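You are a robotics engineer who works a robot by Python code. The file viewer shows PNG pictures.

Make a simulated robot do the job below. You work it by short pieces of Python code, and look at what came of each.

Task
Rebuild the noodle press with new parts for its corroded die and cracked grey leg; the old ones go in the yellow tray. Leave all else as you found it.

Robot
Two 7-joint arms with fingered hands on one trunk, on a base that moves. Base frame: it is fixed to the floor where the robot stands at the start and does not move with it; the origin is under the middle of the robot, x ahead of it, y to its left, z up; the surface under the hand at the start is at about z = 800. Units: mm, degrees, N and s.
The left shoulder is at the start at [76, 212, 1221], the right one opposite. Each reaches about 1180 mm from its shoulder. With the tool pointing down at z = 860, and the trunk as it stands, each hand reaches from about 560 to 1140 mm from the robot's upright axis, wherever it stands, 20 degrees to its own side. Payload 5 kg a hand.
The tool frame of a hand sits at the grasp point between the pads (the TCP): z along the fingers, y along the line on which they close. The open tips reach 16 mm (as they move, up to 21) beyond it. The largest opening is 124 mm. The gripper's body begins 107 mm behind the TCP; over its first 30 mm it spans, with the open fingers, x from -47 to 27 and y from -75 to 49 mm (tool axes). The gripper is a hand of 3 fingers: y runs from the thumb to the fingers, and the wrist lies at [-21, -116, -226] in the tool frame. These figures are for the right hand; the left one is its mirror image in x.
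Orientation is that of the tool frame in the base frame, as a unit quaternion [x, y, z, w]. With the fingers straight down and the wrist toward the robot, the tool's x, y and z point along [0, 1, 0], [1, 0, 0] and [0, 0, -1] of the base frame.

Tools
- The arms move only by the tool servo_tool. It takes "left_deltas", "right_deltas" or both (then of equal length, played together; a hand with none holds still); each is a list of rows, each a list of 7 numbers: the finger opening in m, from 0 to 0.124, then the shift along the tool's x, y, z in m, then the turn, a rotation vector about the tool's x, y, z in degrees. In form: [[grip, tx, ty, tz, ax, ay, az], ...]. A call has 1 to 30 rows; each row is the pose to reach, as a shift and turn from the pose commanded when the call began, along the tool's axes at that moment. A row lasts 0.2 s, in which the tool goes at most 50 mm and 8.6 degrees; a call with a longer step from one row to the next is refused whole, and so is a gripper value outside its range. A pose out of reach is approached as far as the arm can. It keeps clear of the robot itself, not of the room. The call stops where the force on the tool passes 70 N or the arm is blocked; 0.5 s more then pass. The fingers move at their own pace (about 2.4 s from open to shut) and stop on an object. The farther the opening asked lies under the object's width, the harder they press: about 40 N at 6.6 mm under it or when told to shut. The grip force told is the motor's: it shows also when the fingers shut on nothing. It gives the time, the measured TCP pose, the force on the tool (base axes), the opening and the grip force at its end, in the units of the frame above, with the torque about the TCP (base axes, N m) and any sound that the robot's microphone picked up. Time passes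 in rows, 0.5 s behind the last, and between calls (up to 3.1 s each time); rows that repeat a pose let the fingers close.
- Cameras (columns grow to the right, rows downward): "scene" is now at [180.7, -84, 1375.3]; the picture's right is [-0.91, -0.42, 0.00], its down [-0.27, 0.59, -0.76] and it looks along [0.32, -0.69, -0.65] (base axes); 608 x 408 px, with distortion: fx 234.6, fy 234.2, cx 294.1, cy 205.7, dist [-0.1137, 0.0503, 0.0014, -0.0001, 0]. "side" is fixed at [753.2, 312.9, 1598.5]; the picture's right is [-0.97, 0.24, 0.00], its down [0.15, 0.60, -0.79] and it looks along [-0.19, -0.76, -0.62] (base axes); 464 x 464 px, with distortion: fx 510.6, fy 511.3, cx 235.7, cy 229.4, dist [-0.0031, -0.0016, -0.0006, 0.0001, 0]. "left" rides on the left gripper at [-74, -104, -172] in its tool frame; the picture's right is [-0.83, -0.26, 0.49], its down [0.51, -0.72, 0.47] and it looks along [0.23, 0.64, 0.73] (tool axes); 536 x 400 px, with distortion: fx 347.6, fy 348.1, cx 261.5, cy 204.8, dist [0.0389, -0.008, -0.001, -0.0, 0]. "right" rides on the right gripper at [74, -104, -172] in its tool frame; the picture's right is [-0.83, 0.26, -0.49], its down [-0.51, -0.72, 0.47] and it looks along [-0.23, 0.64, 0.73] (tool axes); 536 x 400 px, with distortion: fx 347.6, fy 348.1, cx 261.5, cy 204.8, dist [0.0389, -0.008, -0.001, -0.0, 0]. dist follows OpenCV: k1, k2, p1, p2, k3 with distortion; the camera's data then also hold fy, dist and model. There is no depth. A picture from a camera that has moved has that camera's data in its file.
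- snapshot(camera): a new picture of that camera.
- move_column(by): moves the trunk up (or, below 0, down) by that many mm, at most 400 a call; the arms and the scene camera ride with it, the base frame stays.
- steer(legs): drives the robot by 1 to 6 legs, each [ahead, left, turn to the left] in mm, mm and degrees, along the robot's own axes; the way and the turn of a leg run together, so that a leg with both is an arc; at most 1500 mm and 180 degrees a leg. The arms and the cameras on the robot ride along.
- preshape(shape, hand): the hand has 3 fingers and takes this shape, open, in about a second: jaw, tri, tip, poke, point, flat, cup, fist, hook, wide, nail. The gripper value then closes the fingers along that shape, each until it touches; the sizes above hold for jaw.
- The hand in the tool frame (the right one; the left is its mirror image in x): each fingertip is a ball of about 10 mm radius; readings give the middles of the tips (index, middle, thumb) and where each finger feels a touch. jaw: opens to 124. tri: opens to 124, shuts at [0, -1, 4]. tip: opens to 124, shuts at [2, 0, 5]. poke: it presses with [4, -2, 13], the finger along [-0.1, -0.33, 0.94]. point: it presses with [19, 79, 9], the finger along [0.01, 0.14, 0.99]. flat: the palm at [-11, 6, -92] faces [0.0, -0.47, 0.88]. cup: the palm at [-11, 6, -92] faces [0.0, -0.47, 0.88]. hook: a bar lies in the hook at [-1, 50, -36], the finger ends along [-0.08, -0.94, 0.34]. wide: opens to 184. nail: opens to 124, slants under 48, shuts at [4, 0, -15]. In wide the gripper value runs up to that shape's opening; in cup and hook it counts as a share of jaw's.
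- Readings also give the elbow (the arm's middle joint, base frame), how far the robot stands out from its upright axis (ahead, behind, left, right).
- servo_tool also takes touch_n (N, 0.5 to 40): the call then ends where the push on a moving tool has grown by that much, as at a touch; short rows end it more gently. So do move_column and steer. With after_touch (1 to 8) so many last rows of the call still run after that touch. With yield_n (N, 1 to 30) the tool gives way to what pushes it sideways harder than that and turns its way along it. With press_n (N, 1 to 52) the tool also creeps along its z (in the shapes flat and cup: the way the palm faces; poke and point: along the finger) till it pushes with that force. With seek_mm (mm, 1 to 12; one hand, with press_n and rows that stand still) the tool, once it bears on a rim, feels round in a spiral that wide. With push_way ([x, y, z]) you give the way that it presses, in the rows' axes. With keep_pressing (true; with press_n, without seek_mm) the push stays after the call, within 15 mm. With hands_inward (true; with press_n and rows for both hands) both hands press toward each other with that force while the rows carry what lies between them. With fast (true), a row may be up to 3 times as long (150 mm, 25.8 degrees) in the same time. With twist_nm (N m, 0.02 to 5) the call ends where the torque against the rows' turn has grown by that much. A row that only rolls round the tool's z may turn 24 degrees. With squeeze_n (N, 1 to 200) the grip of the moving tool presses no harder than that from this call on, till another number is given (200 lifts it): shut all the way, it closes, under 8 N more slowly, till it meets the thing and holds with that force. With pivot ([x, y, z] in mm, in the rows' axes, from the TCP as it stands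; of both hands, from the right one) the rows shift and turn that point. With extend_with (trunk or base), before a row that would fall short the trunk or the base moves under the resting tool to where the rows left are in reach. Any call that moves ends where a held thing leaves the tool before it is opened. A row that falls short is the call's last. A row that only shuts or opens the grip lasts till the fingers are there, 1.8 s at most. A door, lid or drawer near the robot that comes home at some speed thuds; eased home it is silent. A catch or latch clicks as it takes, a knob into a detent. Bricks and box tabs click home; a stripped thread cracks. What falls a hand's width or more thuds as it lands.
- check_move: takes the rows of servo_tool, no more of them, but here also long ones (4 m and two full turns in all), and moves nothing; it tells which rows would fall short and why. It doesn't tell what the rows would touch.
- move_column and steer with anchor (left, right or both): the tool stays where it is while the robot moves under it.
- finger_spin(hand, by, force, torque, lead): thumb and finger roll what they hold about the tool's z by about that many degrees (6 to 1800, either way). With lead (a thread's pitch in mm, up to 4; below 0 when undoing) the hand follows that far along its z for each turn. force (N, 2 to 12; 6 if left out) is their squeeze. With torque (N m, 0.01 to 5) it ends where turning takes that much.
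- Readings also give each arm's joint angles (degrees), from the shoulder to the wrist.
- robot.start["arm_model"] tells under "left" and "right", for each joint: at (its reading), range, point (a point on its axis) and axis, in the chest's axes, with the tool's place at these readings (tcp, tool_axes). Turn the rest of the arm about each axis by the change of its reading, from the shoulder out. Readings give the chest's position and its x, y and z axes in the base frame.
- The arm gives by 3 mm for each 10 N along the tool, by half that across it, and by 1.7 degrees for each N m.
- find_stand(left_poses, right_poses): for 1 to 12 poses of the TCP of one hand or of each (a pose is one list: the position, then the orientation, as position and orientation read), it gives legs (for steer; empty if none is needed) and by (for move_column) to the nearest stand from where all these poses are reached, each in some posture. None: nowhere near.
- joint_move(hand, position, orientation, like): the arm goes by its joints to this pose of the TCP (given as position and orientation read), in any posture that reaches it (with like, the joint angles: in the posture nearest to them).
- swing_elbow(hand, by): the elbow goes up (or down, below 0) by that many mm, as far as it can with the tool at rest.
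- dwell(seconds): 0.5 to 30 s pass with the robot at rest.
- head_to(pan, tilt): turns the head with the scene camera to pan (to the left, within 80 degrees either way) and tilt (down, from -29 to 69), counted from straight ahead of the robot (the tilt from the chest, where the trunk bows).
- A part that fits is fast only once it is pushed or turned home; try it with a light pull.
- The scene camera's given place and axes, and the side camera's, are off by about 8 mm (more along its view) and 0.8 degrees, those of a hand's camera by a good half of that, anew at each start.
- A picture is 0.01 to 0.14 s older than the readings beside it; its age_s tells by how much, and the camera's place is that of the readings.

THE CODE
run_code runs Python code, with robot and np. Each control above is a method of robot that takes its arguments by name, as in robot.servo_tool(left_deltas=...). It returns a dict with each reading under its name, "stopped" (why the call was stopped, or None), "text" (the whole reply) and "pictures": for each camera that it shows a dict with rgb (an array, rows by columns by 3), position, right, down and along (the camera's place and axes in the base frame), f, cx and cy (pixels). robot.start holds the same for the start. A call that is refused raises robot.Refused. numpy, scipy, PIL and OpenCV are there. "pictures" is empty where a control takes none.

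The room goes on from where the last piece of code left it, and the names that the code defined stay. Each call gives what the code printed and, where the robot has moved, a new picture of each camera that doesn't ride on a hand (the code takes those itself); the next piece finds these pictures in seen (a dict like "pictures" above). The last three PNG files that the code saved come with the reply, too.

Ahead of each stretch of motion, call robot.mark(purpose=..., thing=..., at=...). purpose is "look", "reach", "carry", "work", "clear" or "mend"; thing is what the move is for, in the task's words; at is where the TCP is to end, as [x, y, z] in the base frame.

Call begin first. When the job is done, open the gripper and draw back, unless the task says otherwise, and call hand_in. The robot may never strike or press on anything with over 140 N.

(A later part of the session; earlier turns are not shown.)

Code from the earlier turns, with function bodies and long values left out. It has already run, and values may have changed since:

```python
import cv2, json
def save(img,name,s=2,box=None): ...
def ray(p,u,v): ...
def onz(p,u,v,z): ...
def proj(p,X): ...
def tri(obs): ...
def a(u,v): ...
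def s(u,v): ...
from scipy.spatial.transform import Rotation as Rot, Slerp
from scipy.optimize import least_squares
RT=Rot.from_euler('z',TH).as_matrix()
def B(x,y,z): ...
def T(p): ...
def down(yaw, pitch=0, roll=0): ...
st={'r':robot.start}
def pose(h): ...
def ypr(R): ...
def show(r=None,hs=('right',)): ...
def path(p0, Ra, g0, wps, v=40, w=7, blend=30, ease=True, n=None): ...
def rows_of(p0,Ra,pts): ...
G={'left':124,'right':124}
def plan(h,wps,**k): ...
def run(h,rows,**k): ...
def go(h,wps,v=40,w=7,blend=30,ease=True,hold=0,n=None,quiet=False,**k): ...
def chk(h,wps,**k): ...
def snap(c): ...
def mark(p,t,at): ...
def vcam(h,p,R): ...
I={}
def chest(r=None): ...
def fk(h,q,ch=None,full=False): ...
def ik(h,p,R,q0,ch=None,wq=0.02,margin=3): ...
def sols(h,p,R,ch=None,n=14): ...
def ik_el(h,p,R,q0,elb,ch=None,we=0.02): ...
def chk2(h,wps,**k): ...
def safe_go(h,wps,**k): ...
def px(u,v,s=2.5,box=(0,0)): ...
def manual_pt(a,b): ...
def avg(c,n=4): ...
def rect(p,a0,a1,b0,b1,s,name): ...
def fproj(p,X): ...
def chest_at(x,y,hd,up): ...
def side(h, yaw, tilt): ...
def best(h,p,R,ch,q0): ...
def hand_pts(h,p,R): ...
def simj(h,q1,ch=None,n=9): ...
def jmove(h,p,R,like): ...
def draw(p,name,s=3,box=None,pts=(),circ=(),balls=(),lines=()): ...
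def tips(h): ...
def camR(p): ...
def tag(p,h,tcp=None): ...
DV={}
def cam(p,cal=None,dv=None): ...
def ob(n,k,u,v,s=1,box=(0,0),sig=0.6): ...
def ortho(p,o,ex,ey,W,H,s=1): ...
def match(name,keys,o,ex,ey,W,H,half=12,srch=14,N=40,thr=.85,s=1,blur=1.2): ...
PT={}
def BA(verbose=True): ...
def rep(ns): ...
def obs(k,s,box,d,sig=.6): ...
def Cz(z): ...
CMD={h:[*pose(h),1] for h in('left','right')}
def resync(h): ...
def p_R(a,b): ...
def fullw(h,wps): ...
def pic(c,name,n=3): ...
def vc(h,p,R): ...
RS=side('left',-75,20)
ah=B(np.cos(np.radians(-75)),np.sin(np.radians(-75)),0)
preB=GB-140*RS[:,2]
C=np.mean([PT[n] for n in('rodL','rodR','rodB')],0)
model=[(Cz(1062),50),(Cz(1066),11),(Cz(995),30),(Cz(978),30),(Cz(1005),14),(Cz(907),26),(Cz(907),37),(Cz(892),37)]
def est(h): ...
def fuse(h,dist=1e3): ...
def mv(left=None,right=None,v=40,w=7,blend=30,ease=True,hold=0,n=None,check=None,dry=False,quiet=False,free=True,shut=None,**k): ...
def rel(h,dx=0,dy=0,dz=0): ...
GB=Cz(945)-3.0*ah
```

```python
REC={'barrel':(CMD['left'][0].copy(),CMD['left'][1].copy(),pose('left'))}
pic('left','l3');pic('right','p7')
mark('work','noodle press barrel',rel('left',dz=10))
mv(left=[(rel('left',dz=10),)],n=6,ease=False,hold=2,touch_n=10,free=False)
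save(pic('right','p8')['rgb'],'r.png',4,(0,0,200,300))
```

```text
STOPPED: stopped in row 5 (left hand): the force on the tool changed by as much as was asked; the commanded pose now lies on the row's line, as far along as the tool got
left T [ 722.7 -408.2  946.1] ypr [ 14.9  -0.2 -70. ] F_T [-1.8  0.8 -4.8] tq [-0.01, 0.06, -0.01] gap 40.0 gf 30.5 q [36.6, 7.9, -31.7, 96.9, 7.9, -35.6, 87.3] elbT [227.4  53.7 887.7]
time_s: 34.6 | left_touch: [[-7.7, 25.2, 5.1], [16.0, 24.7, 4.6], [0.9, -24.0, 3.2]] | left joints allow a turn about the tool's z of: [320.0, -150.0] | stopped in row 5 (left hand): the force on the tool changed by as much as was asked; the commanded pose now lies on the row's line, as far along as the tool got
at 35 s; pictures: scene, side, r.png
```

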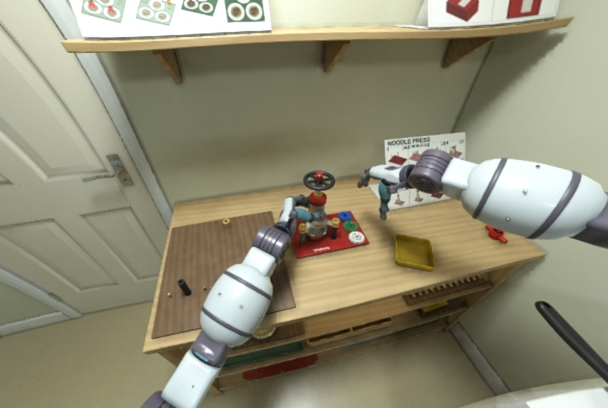

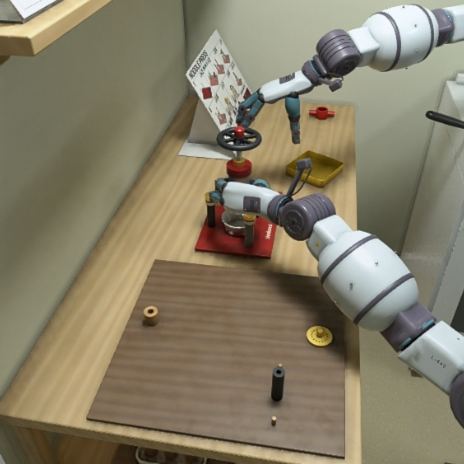

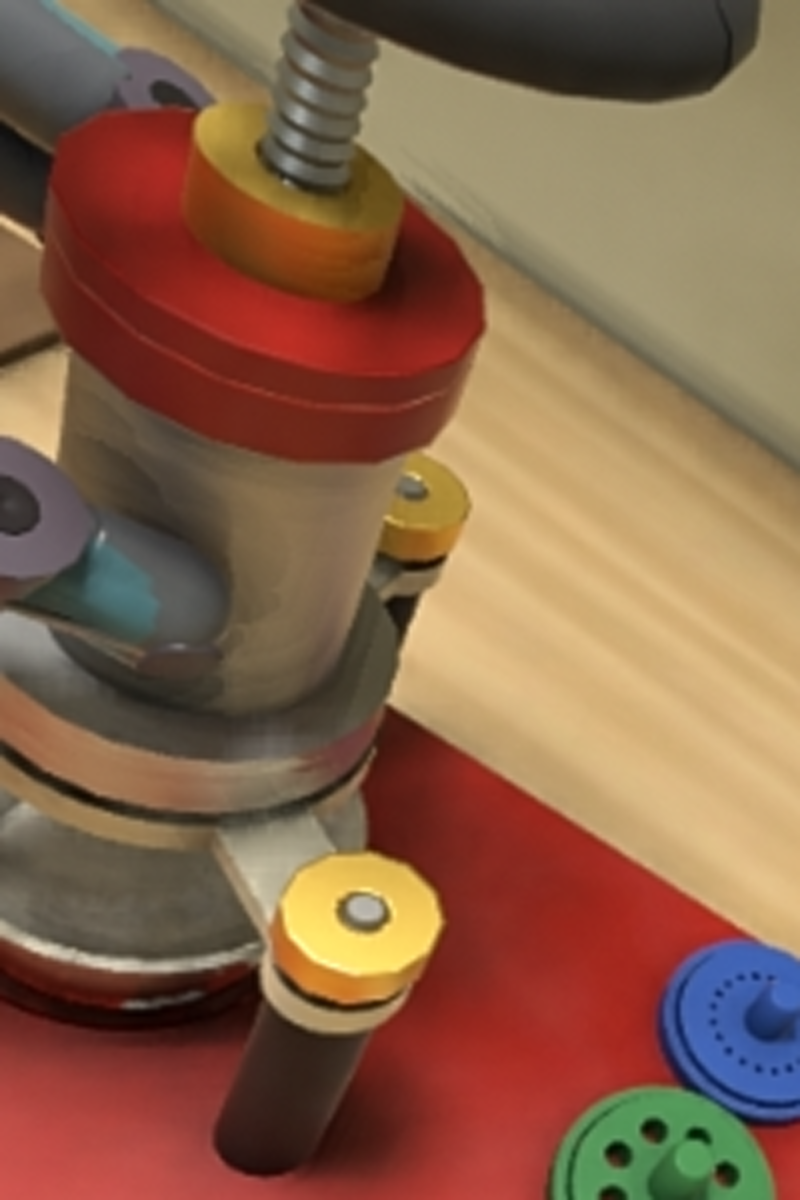

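```python
def arc(h,c,ang,dz=0,step=6,g=None,p=None,R=None):
    p=CMD[h][0] if p is None else p;R=CMD[h][1] if R is None else R;n=max(1,int(np.ceil(abs(ang)/step)));out=[]
    for i in range(1,n+1):
        Z=Rot.from_euler('z',ang*i/n,degrees=True).as_matrix();cc=np.array([c[0],c[1],p[2]])
        out.append((cc+Z@(p-cc)+[0,0,dz*i/n],Z@R,g))
    return out
mark('work','noodle press barrel',CMD['left'][0])
ax=CMD['left'][0]+3*ah
mv(left=arc('left',ax,24),n=8,ease=False,blend=0,hold=2,twist_nm=0.5,free=False,check=False)
save(pic('right','p9')['rgb'],'r.png',4,(0,0,200,300))
```

```text
left T [ 722.3 -408.5  946.1] ypr [ 39.1   0.1 -70. ] F_T [-2.1  0.8 -4.7] tq [0.02, -0.03, -0.03] gap 40.0 gf 29.7 q [30.6, -3.9, -31.2, 98.0, -35.0, -46.5, 115.1] elbT [169.9 -37.7 875.4]
time_s: 36.7 | left_mean force: [-0.85, 1.01, -5.33] | left_touch: [[-6.6, 24.5, 4.9], [15.6, 24.3, 4.0], [0.6, -24.3, 3.8]] | right_mean force: [0.03, -0.13, 0.21] | left joints allow a turn about the tool's z of: [50.0, -120.0]
at 37 s; pictures: scene, side, r.png
```

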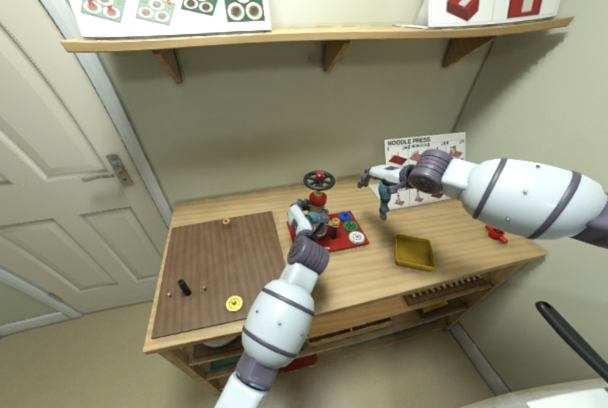

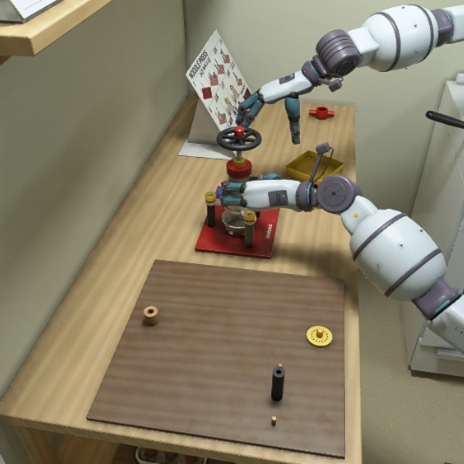

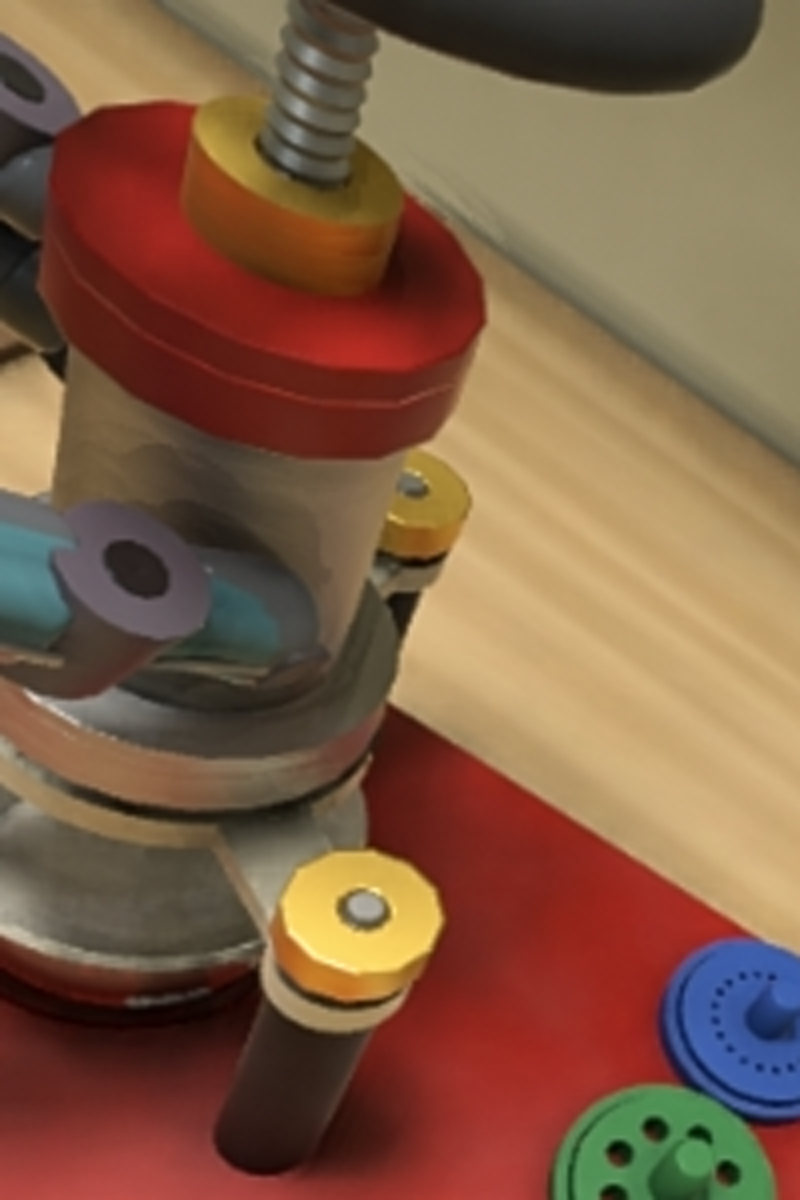

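```python
mark('work','noodle press barrel',rel('left',dz=8))
mv(left=[(rel('left',dz=8),)],n=6,ease=False,hold=2,touch_n=8,free=False)
save(pic('right','p10')['rgb'],'r.png',4,(0,0,200,300))
def track(a,b,pts,half=9,srch=10):
    A=cv2.cvtColor(I[a]['rgb'],cv2.COLOR_RGB2GRAY);Bb=cv2.cvtColor(I[b]['rgb'],cv2.COLOR_RGB2GRAY)
    p1,s_,e=cv2.calcOpticalFlowPyrLK(A,Bb,np.array(pts,np.float32)[:,None],None,winSize=(2*half+1,)*2,maxLevel=2); return p1[:,0]-np.array(pts)
for k in('p7','p8','p9','p10'): print(k,track('p6',k,[(75,45),(80,114),(91,227),(178,260),(60,203)]).round(2).tolist())
```

```text
STOPPED: stopped in row 5 (left hand): the force on the tool changed by as much as was asked; the commanded pose now lies on the row's line, as far along as the tool got
left T [ 722.4 -408.6  946.5] ypr [ 39.1  -0.1 -70. ] F_T [-0.6  1.1 -6.7] tq [0.0, 0.0, -0.02] gap 40.0 gf 30.0 q [32.9, -0.4, -35.1, 98.1, -34.7, -49.1, 120.1] elbT [189.1 -13.6 874.7]
time_s: 38.2 | left_touch: [[-6.4, 24.1, 4.3], [15.6, 24.2, 3.8], [0.7, -23.4, 3.5]] | left joints allow a turn about the tool's z of: [240.0, -120.0] | stopped in row 5 (left hand): the force on the tool changed by as much as was asked; the commanded pose now lies on the row's line, as far along as the tool got
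p7 [[-0.18, -0.15], [-0.16, -0.08], [-0.18, -0.28], [-0.18, -0.21], [0.7, 0.59]]
p8 [[-0.16, 0.45], [0.05, 0.21], [-0.3, 0.29], [-0.21, 0.2], [0.38, 0.89]]
p9 [[-0.49, -1.08], [5.56, 53.05], [-0.2, -0.25], [0.18, -0.18], [14.43, 2.52]]
p10 [[-1.02, -0.35], [60.33, 38.98], [-0.8, -0.01], [-0.39, -0.13], [15.08, 2.85]]
at 38 s; pictures: scene, side, r.png
```

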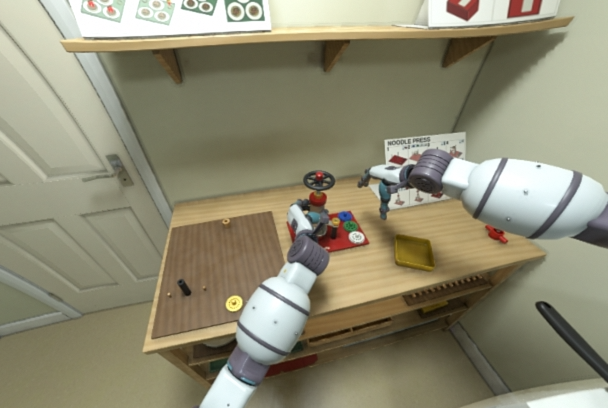

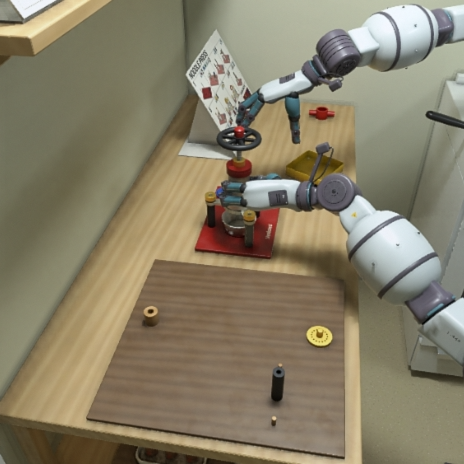

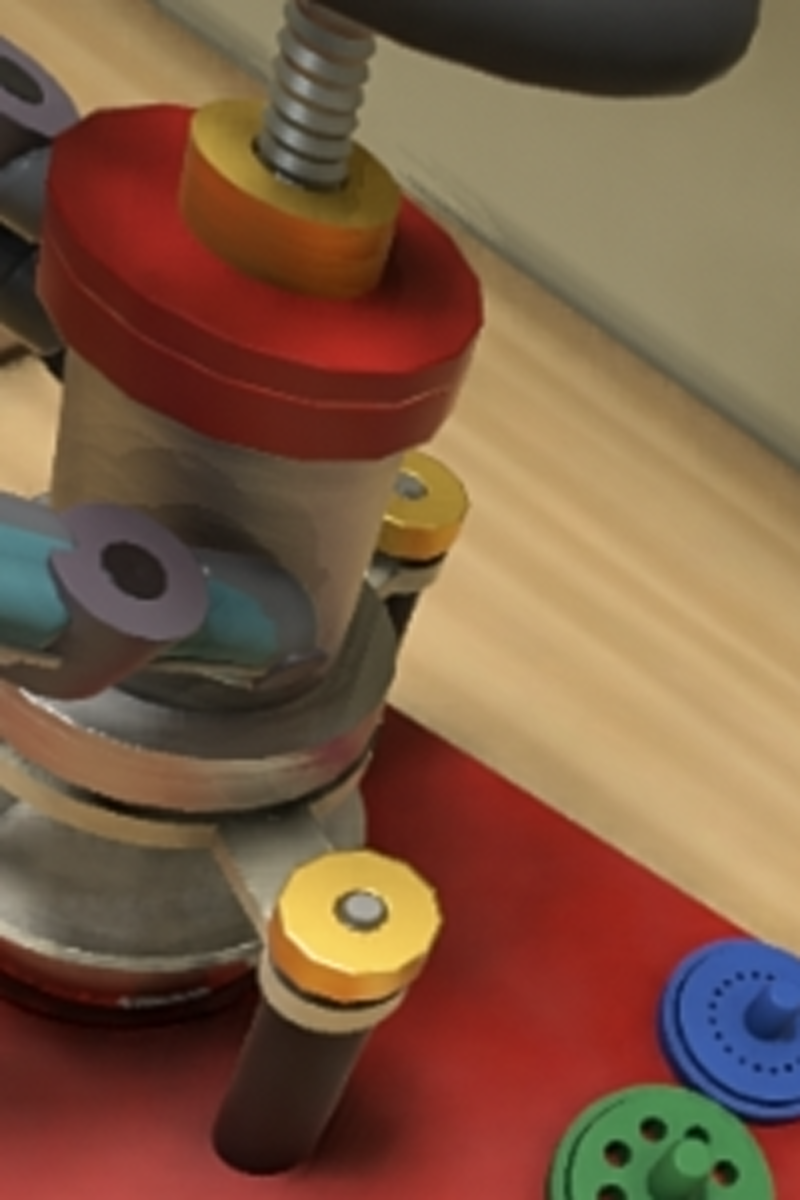

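```python
def dry(h,wps,**k):
    W=fullw(h,wps);rr=rows_of(*CMD[h][:2],path(*CMD[h][:2],G[h],W,**k))
    t=robot.check_move(**{h+'_deltas':[[float(x) for x in q] for q in rr]})['text'];print(len(rr),t.split('\n')[0][:260])
ax=CMD['left'][0]+3*B(np.cos(np.radians(-51)),np.sin(np.radians(-51)),0)
dry('left',arc('left',ax,80,step=5),n=16,ease=False,blend=0)
dry('left',arc('left',ax,-100,step=5),n=20,ease=False,blend=0)
for yw in(-140,-120,-100,-75,-50,-25,0,20):
    R=side('left',yw,20)
    for z in(900,1050,1200):
        q=ik_el('left',Cz(946),R,np.array([60,10,-60,97,0,-45,90.]),z); print(yw,z,q.round(),T(fk('left',q,full=True)[2][3]).round())
```

```text
16 left hand would fall short: row 15, 16 (row 15: joint 2, 6, 7 at its end (1 is at the shoulder); short by 0.0 mm and 7.0 degrees; no clear posture reaches the last pose from here; it does with the base 0.0 mm ahead and -100.0 to the left; it does with the tool
20 every row is in reach
-140 900 [  63.   -5.   -6.   47. -106.   87.  171.] [ 390.  -62. 1020.]
-140 1050 [ 68.   8. -41.  47. -70.  71. 171.] [ 427.   24. 1051.]
-140 1200 [  93.   14. -110.   47.    4.   56.  145.] [ 497.   56. 1200.]
-120 900 [  49.   -4.   -7.   70. -111.   71.  187.] [311. -41. 943.]
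-120 1050 [ 67.  23. -61.  70. -60.  36. 184.] [ 411.  140. 1050.]
-120 1200 [  92.   25. -106.   70.   12.   26.  140.] [ 484.  147. 1200.]
-100 900 [ 40.   1. -16.  86.  57. -49.  29.] [253.   1. 903.]
-100 1050 [ 65.  29. -68.  86.  66. -13.  65.] [ 394.  187. 1050.]
-100 1200 [  91.   30. -107.   86.  -65.  -12.  222.] [ 472.  184. 1199.]
-75 900 [ 39.  11. -36.  97.   6. -35.  94.] [246.  73. 900.]
-75 1050 [ 66.  29. -76.  97. -14. -38. 152.] [ 395.  184. 1050.]
-75 1200 [  92.   27. -111.   97.  -21.  -45.  187.] [ 479.  163. 1200.]
-50 900 [ 40.   7. -46.  97. -34. -56. 133.] [250.  40. 900.]
-50 1050 [ 69.  21. -84.  97. -20. -72. 166.] [ 416.  119. 1050.]
-50 1200 [  93.   17. -114.   97.   -7.  -78.  190.] [ 495.   82. 1200.]
-25 900 [ 39.  -6. -44.  88. -56. -76. 144.] [223. -72. 900.]
-25 1050 [  71.    9.  -87.   88.  -19. -100.  174.] [ 426.   17. 1050.]
-25 1200 [  93.    5. -114.   88.    9. -102.  198.] [ 495.  -24. 1200.]
0 900 [ 43. -21. -37.  69. -74. -92. 156.] [ 222. -188.  946.]
0 1050 [  33.  -52.    7.   69. -125.  -58.  161.] [  99. -352. 1049.]
0 1200 [  61.  -70.   68.   69. -176.  -46.  188.] [ 121. -421. 1198.]
20 900 [  55.  -29.  -32.   45.  -74. -109.  171.] [ 274. -252. 1025.]
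20 1050 [  50.  -40.   -5.   45. -103.  -96.  171.] [ 221. -307. 1045.]
20 1200 [  77.  -60.   87.   45. -175.  -77.  192.] [ 213. -394. 1198.]
at 38 s; pictures: scene, side
```

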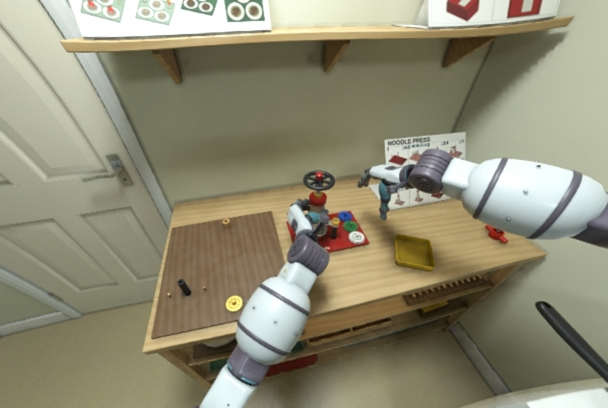

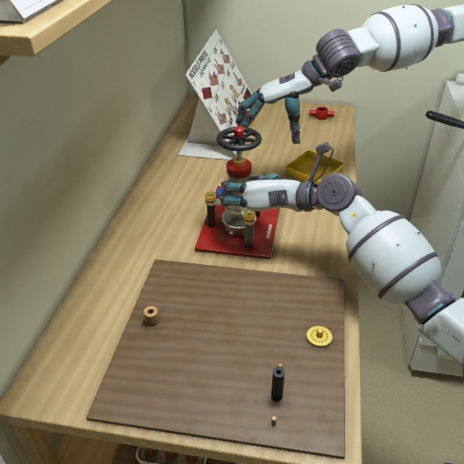

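```python
mark('work','noodle press barrel',CMD['left'][0])
mv(left=arc('left',ax,46,dz=0.5,step=4),n=10,ease=False,blend=0,hold=2,twist_nm=0.5,free=False,check=True)
save(pic('right','p11')['rgb'],'r.png',4,(0,0,200,300));save(pic('left','l4')['rgb'],'l.png',2)
print(track('p6','p11',[(75,45),(91,227),(178,260),(80,200)]).round(2).tolist())
```

```text
left T [ 720.5 -409.7  947.4] ypr [ 85.2  -0.  -70.2] F_T [ 2.   1.6 -6.9] tq [0.05, -0.04, -0.03] gap 40.0 gf 30.0 q [54.1, -7.5, -60.5, 74.1, -47.4, -104.6, 162.5] elbT [ 318.6 -102.1  964.9]
time_s: 40.7 | left_mean force: [2.16, 0.63, -6.27] | left_touch: [[-7.3, 24.5, 4.9], [15.9, 25.0, 3.7], [0.0, -23.7, 2.9]] | right_mean force: [-0.09, 0.01, -0.34] | left joints allow a turn about the tool's z of: [360.0, -30.0]
[[-0.43, -0.31], [-27.74, 32.57], [-0.19, 0.07], [62.11, 61.68]]
at 41 s; pictures: scene, side, r.png, l.png
```

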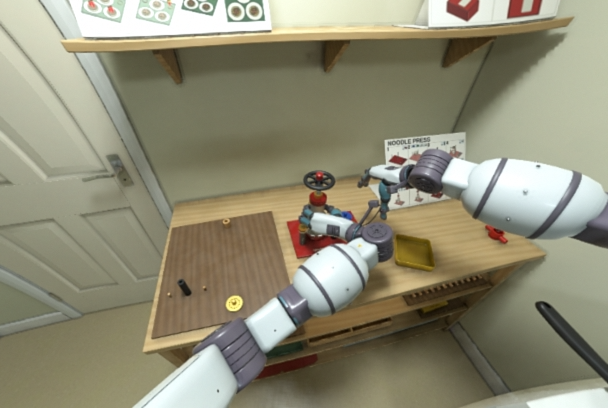

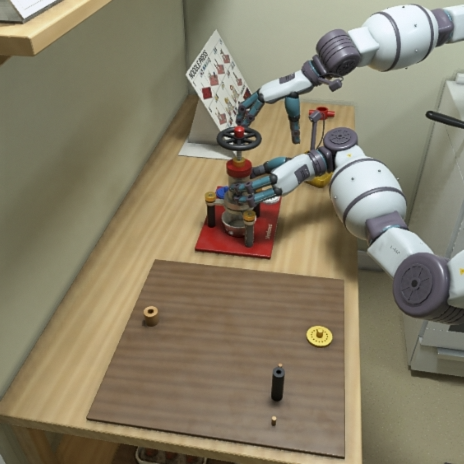

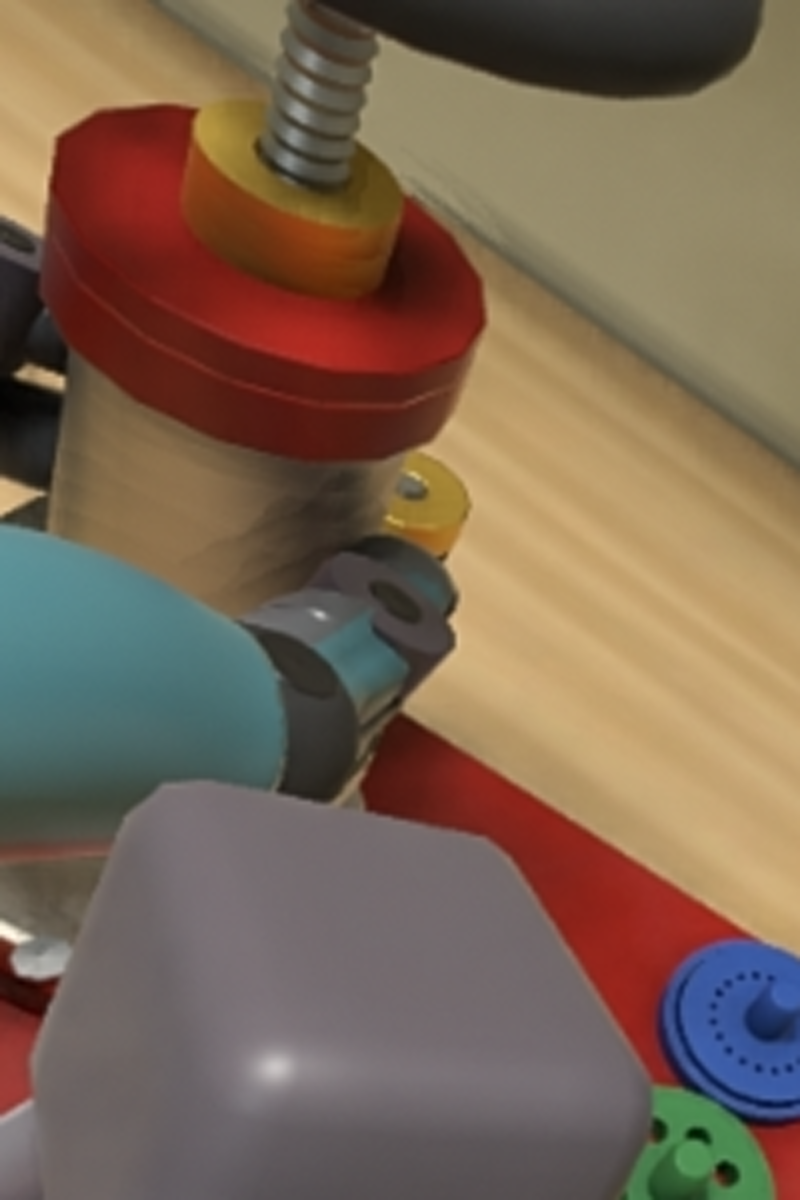

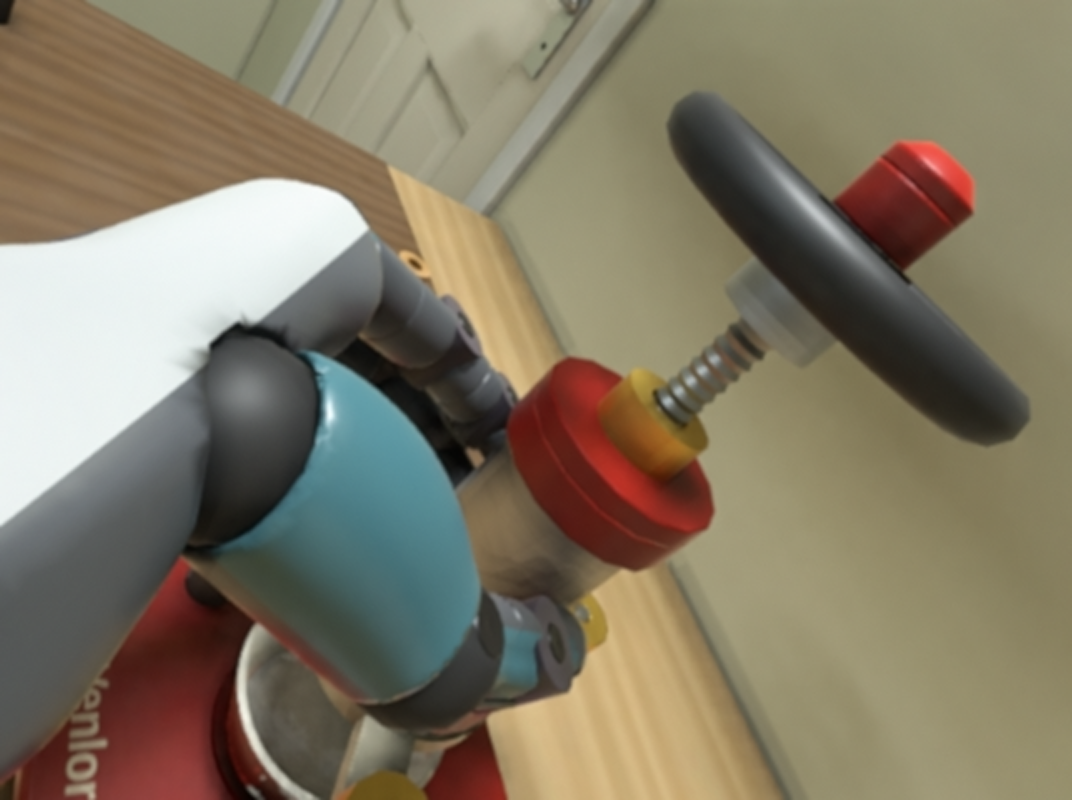

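```python
mark('work','noodle press barrel',rel('left',dz=12))
mv(left=[(rel('left',dz=12),)],n=10,ease=False,hold=2,touch_n=18,free=False)
save(pic('right','p12')['rgb'],'r.png',4,(0,0,200,300))
print(track('p6','p12',[(75,45),(178,260),(103,121)]).round(2).tolist())
```

```text
STOPPED: stopped in row 9 (left hand): the force on the tool changed by as much as was asked; the commanded pose now lies on the row's line, as far along as the tool got
left T [ 720.8 -409.   949.1] ypr [ 85.2  -0.6 -70.1] F_T [  0.3   1.6 -10.8] tq [-0.09, 0.09, -0.01] gap 39.8 gf 29.7 q [61.7, -4.1, -70.9, 74.6, -34.1, -110.6, 169.3] elbT [363.5 -79.8 999.6]
time_s: 43.1 | left_touch: [[-7.3, 25.8, 5.5], [16.9, 25.0, 4.1], [2.4, -23.3, 2.4]] | left joints allow a turn about the tool's z of: [360.0, -30.0] | stopped in row 9 (left hand): the force on the tool changed by as much as was asked; the commanded pose now lies on the row's line, as far along as the tool got
[[-1.83, -1.26], [-0.53, 0.04], [-1.26, -0.47]]
at 43 s; pictures: scene, side, r.png
```

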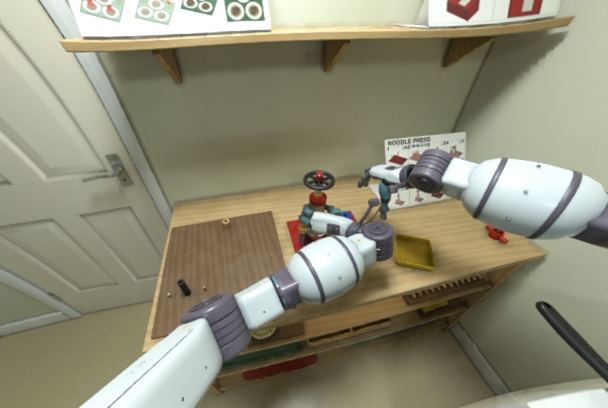

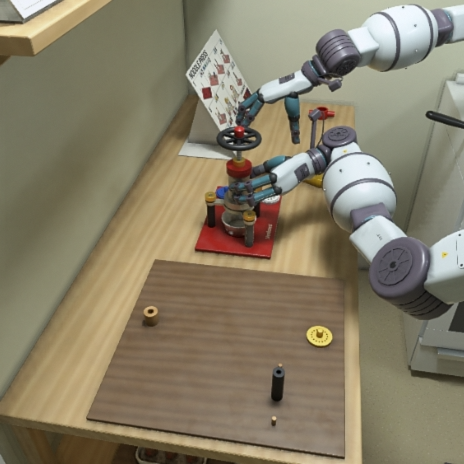

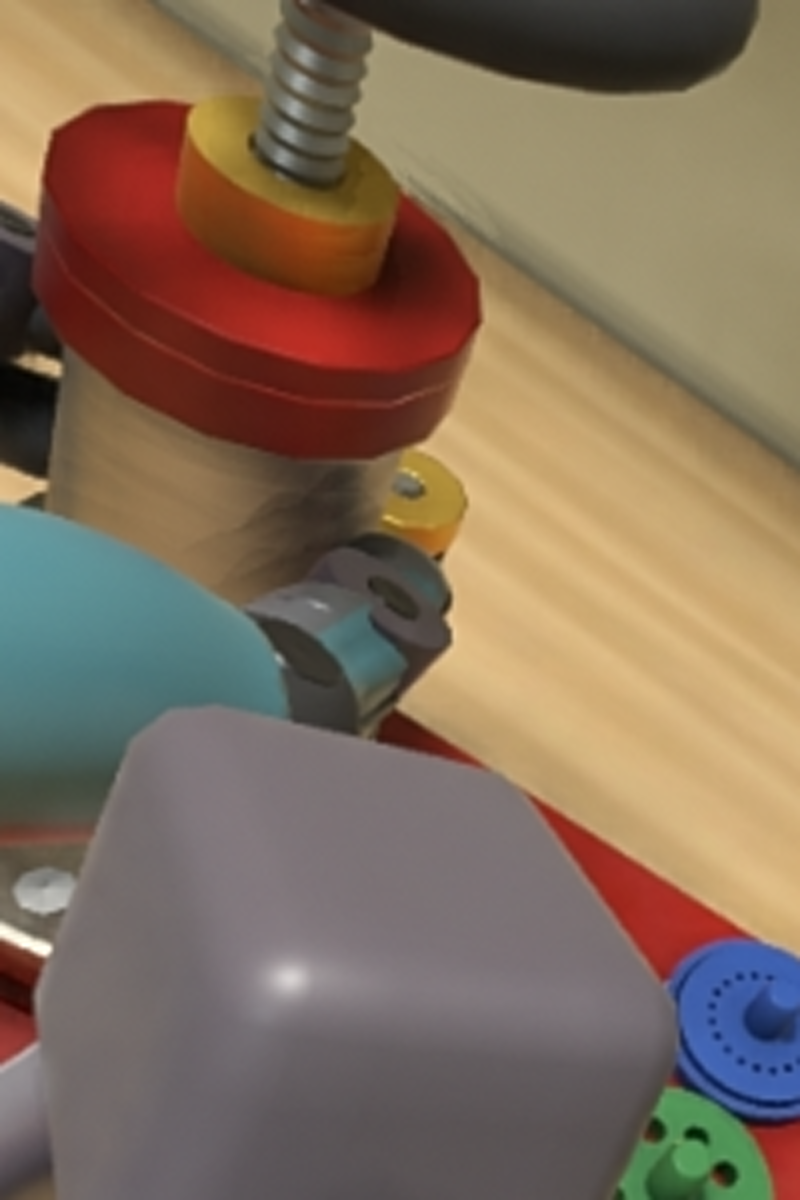

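```python
def gpose(yaw,z=945):
    return Cz(z)-3.0*B(np.cos(np.radians(yaw)),np.sin(np.radians(yaw)),0),side('left',yaw,20)
def yaw_now(): z=RT.T@CMD['left'][1][:,2]; return np.degrees(np.arctan2(z[1],z[0]))
def swing(y1,z0,z1,g=None,step=4):
    y0=yaw_now();n=int(np.ceil(abs(y1-y0)/step)); return [(*gpose(y0+(y1-y0)*i/n,z0+(z1-z0)*i/n),g) for i in range(1,n+1)]
turned=70
mark('work','noodle press barrel',gpose(-130)[0])
mv(left=[(rel('left',dz=-5),None,72)],n=1,hold=2,free=False,quiet=True); resync('left')
mv(left=swing(-130,945,945,72),w=8.2,blend=0)
pic('right','p13');print(track('p6','p13',[(75,45),(178,260),(103,121),(91,227)]).round(2).tolist())
```

```text
left T [ 725.5 -406.7  943.4] ypr [-39.9   0.3 -70. ] F_T [-0.3 -0.3 -0.4] tq [0.02, 0.0, 0.01] gap 72.0 gf 0.1 q [90.5, 21.2, -104.4, 59.6, 1.6, 40.6, 146.7] elbT [ 485.3  109.5 1191.9]
time_s: 49.2 | left joints allow a turn about the tool's z of: [40.0, -30.0]
[[-0.11, 0.82], [-0.36, 0.17], [3.8, 43.28], [-0.32, 0.38]]
at 49 s; pictures: scene, side
```

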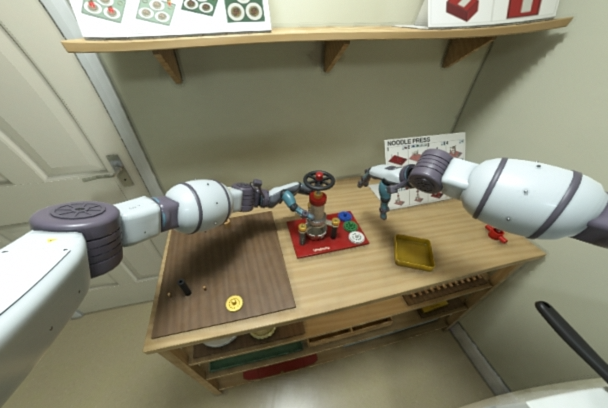

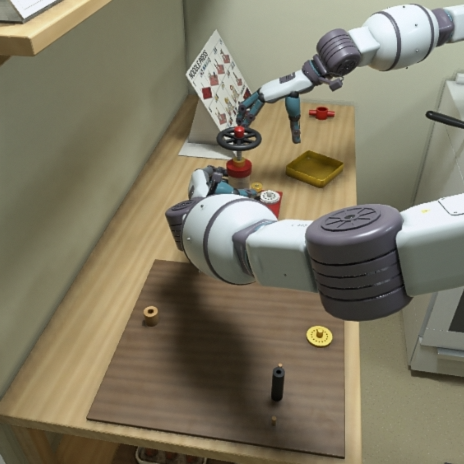

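```python
def reg(a,b,box,mask=None):
    A=cv2.GaussianBlur(I[a]['rgb'].astype(np.float32),(0,0),.8);Bm=cv2.GaussianBlur(I[b]['rgb'].astype(np.float32),(0,0),.8)
    yy,xx=np.mgrid[box[1]:box[3],box[0]:box[2]].astype(np.float32);Aw=A[box[1]:box[3],box[0]:box[2]]
    from scipy.ndimage import map_coordinates
    def f(x):
        W=np.stack([map_coordinates(Bm[...,c],[yy+x[1],xx+x[0]],order=1) for c in range(3)],-1); return (W*x[2]-Aw).ravel()
    return least_squares(f,[0.01,0.01,1],loss='soft_l1',f_scale=8,diff_step=None).x[:2]
np.set_printoptions(precision=2)
for k in('p5','p7','p8','p9','p10','p11','p12','p13'):
    print(k,'captop',reg('p6',k,(95,45,128,105)),'brass',reg('p6',k,(45,50,100,80)),'nutR',reg('p6',k,(65,210,115,262)),'die',reg('p6',k,(170,228,215,280)),'flange',reg('p6',k,(10,192,52,208)))
np.set_printoptions(precision=1)
a_=I['p6']['rgb'][:260,:130];b_=I['p13']['rgb'][:260,:130]
save(np.hstack([a_,b_]),'r.png',5)
rect(I['m1'],.02,.5,.0,.6,6,'m.png')
```

```text
p5 captop [-0.26 -0.04] brass [-0.22 -0.  ] nutR [-0.37  0.03] die [-0.18  0.  ] flange [ 0.07 -0.09]
p7 captop [-0.2  -0.13] brass [-0.03 -0.02] nutR [-0.17 -0.19] die [-0.05 -0.09] flange [ 0.16 -0.02]
p8 captop [-0.12  0.2 ] brass [-0.05  0.4 ] nutR [-0.23  0.3 ] die [-0.11  0.18] flange [-0.04  0.21]
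p9 captop [-0.02 -0.47] brass [ 0.03 -0.  ] nutR [-0.1  -0.11] die [ 0.16 -0.11] flange [ 0.04 -0.18]
p10 captop [-0.67 -0.32] brass [-0.07 -0.  ] nutR [-0.72  0.  ] die [-0.31 -0.05] flange [0.01 0.07]
p11 captop [-0.02 -0.04] brass [0.38 0.  ] nutR [ 0.8 -0.3] die [-0.12  0.06] flange [0.01 0.02]
p12 captop [-1.19 -0.96] brass [-0.15 -0.49] nutR [-0.47  0.77] die [-0.43  0.  ] flange [0.98 0.05]
p13 captop [0.04 0.01] brass [0.14 0.55] nutR [-0.27  0.35] die [-0.35  0.12] flange [ 0.26 -0.12]
at 49 s; pictures: r.png, m.png
```

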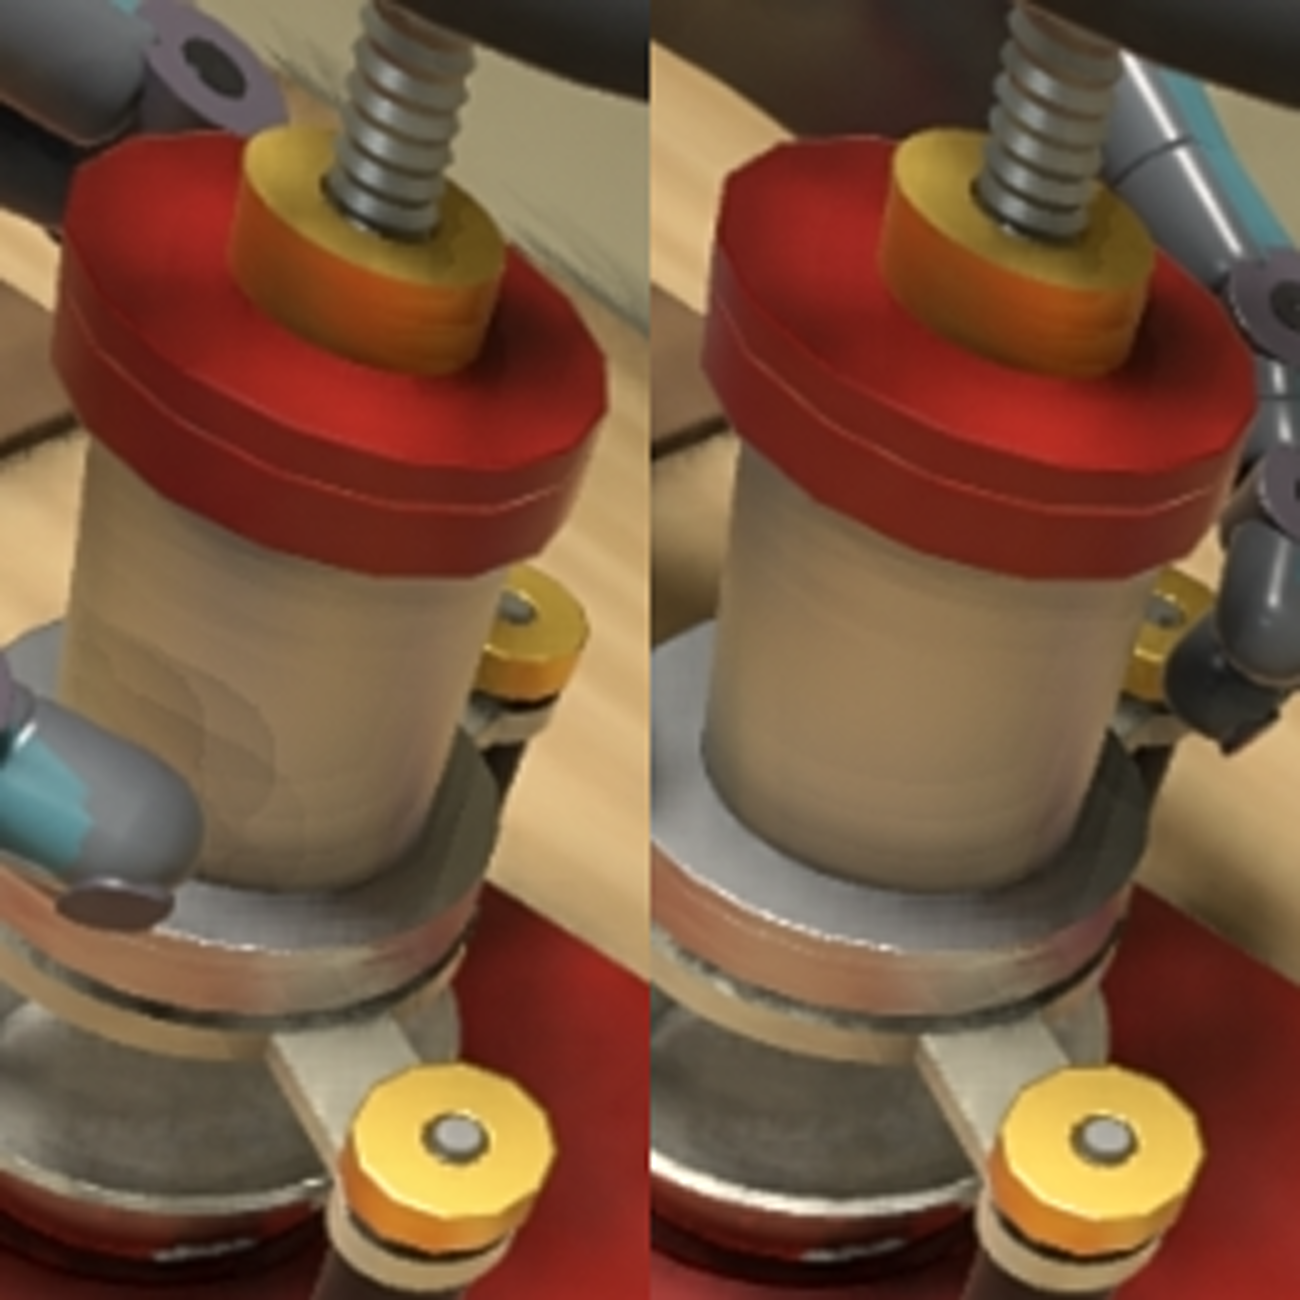

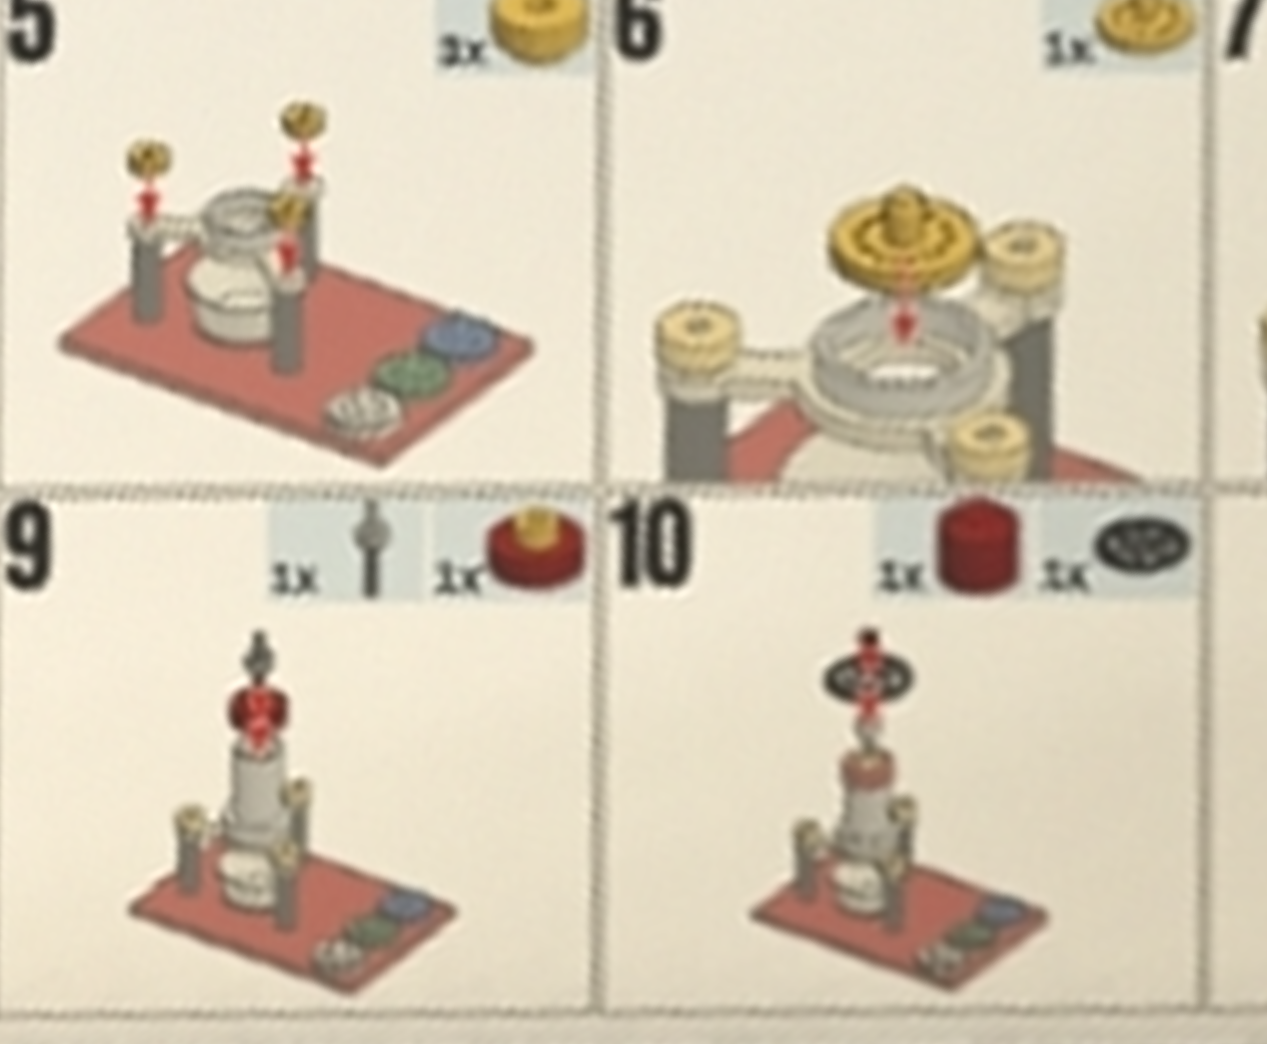

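```python
mark('work','noodle press barrel',gpose(-85,965)[0])
mv(left=[(*gpose(-130),62)],n=1,shut=0,hold=1,squeeze_n=55,quiet=True,free=False);show(hs=('left',))
mv(left=swing(-88,945,966),n=14,ease=False,blend=0,hold=1,touch_n=36,free=False)
save(pic('right','p14')['rgb'],'r.png',4,(0,0,200,300))
```

```text
left T [ 725.9 -405.8  944.7] ypr [-39.8   0.2 -70. ] F_T [ 0.1 -0.9  0.5] tq [0.09, 0.03, 0.03] gap 38.8 gf 39.8 q [90.6, 21.3, -104.5, 59.7, 1.6, 40.5, 146.8] elbT [ 486.   111.8 1190.2]
time_s: 51.4 | left_mean force: [0.19, -1.29, -0.26] | left_touch: [[-8.8, 23.3, 4.6], [14.9, 22.7, 4.9], [-0.4, -24.7, 2.8]] | right_mean force: [0.17, 0.52, -0.08] | left joints allow a turn about the tool's z of: [40.0, -30.0]
left T [ 724.3 -407.9  956.1] ypr [  1.9  -1.  -69.6] F_T [ -4.8   0.8 -32.9] tq [0.21, 0.34, -0.05] gap 34.8 gf 40.2 q [71.1, 31.6, -78.6, 93.8, 0.7, -21.6, 140.7] elbT [ 409.4  202.  1084.4]
time_s: 54.7 | left_touch: [[-6.5, 22.2, 4.7], [16.2, 21.9, 5.6], [11.4, -24.6, 3.4]] | left joints allow a turn about the tool's z of: [360.0, -170.0]
at 55 s; pictures: scene, side, r.png
```

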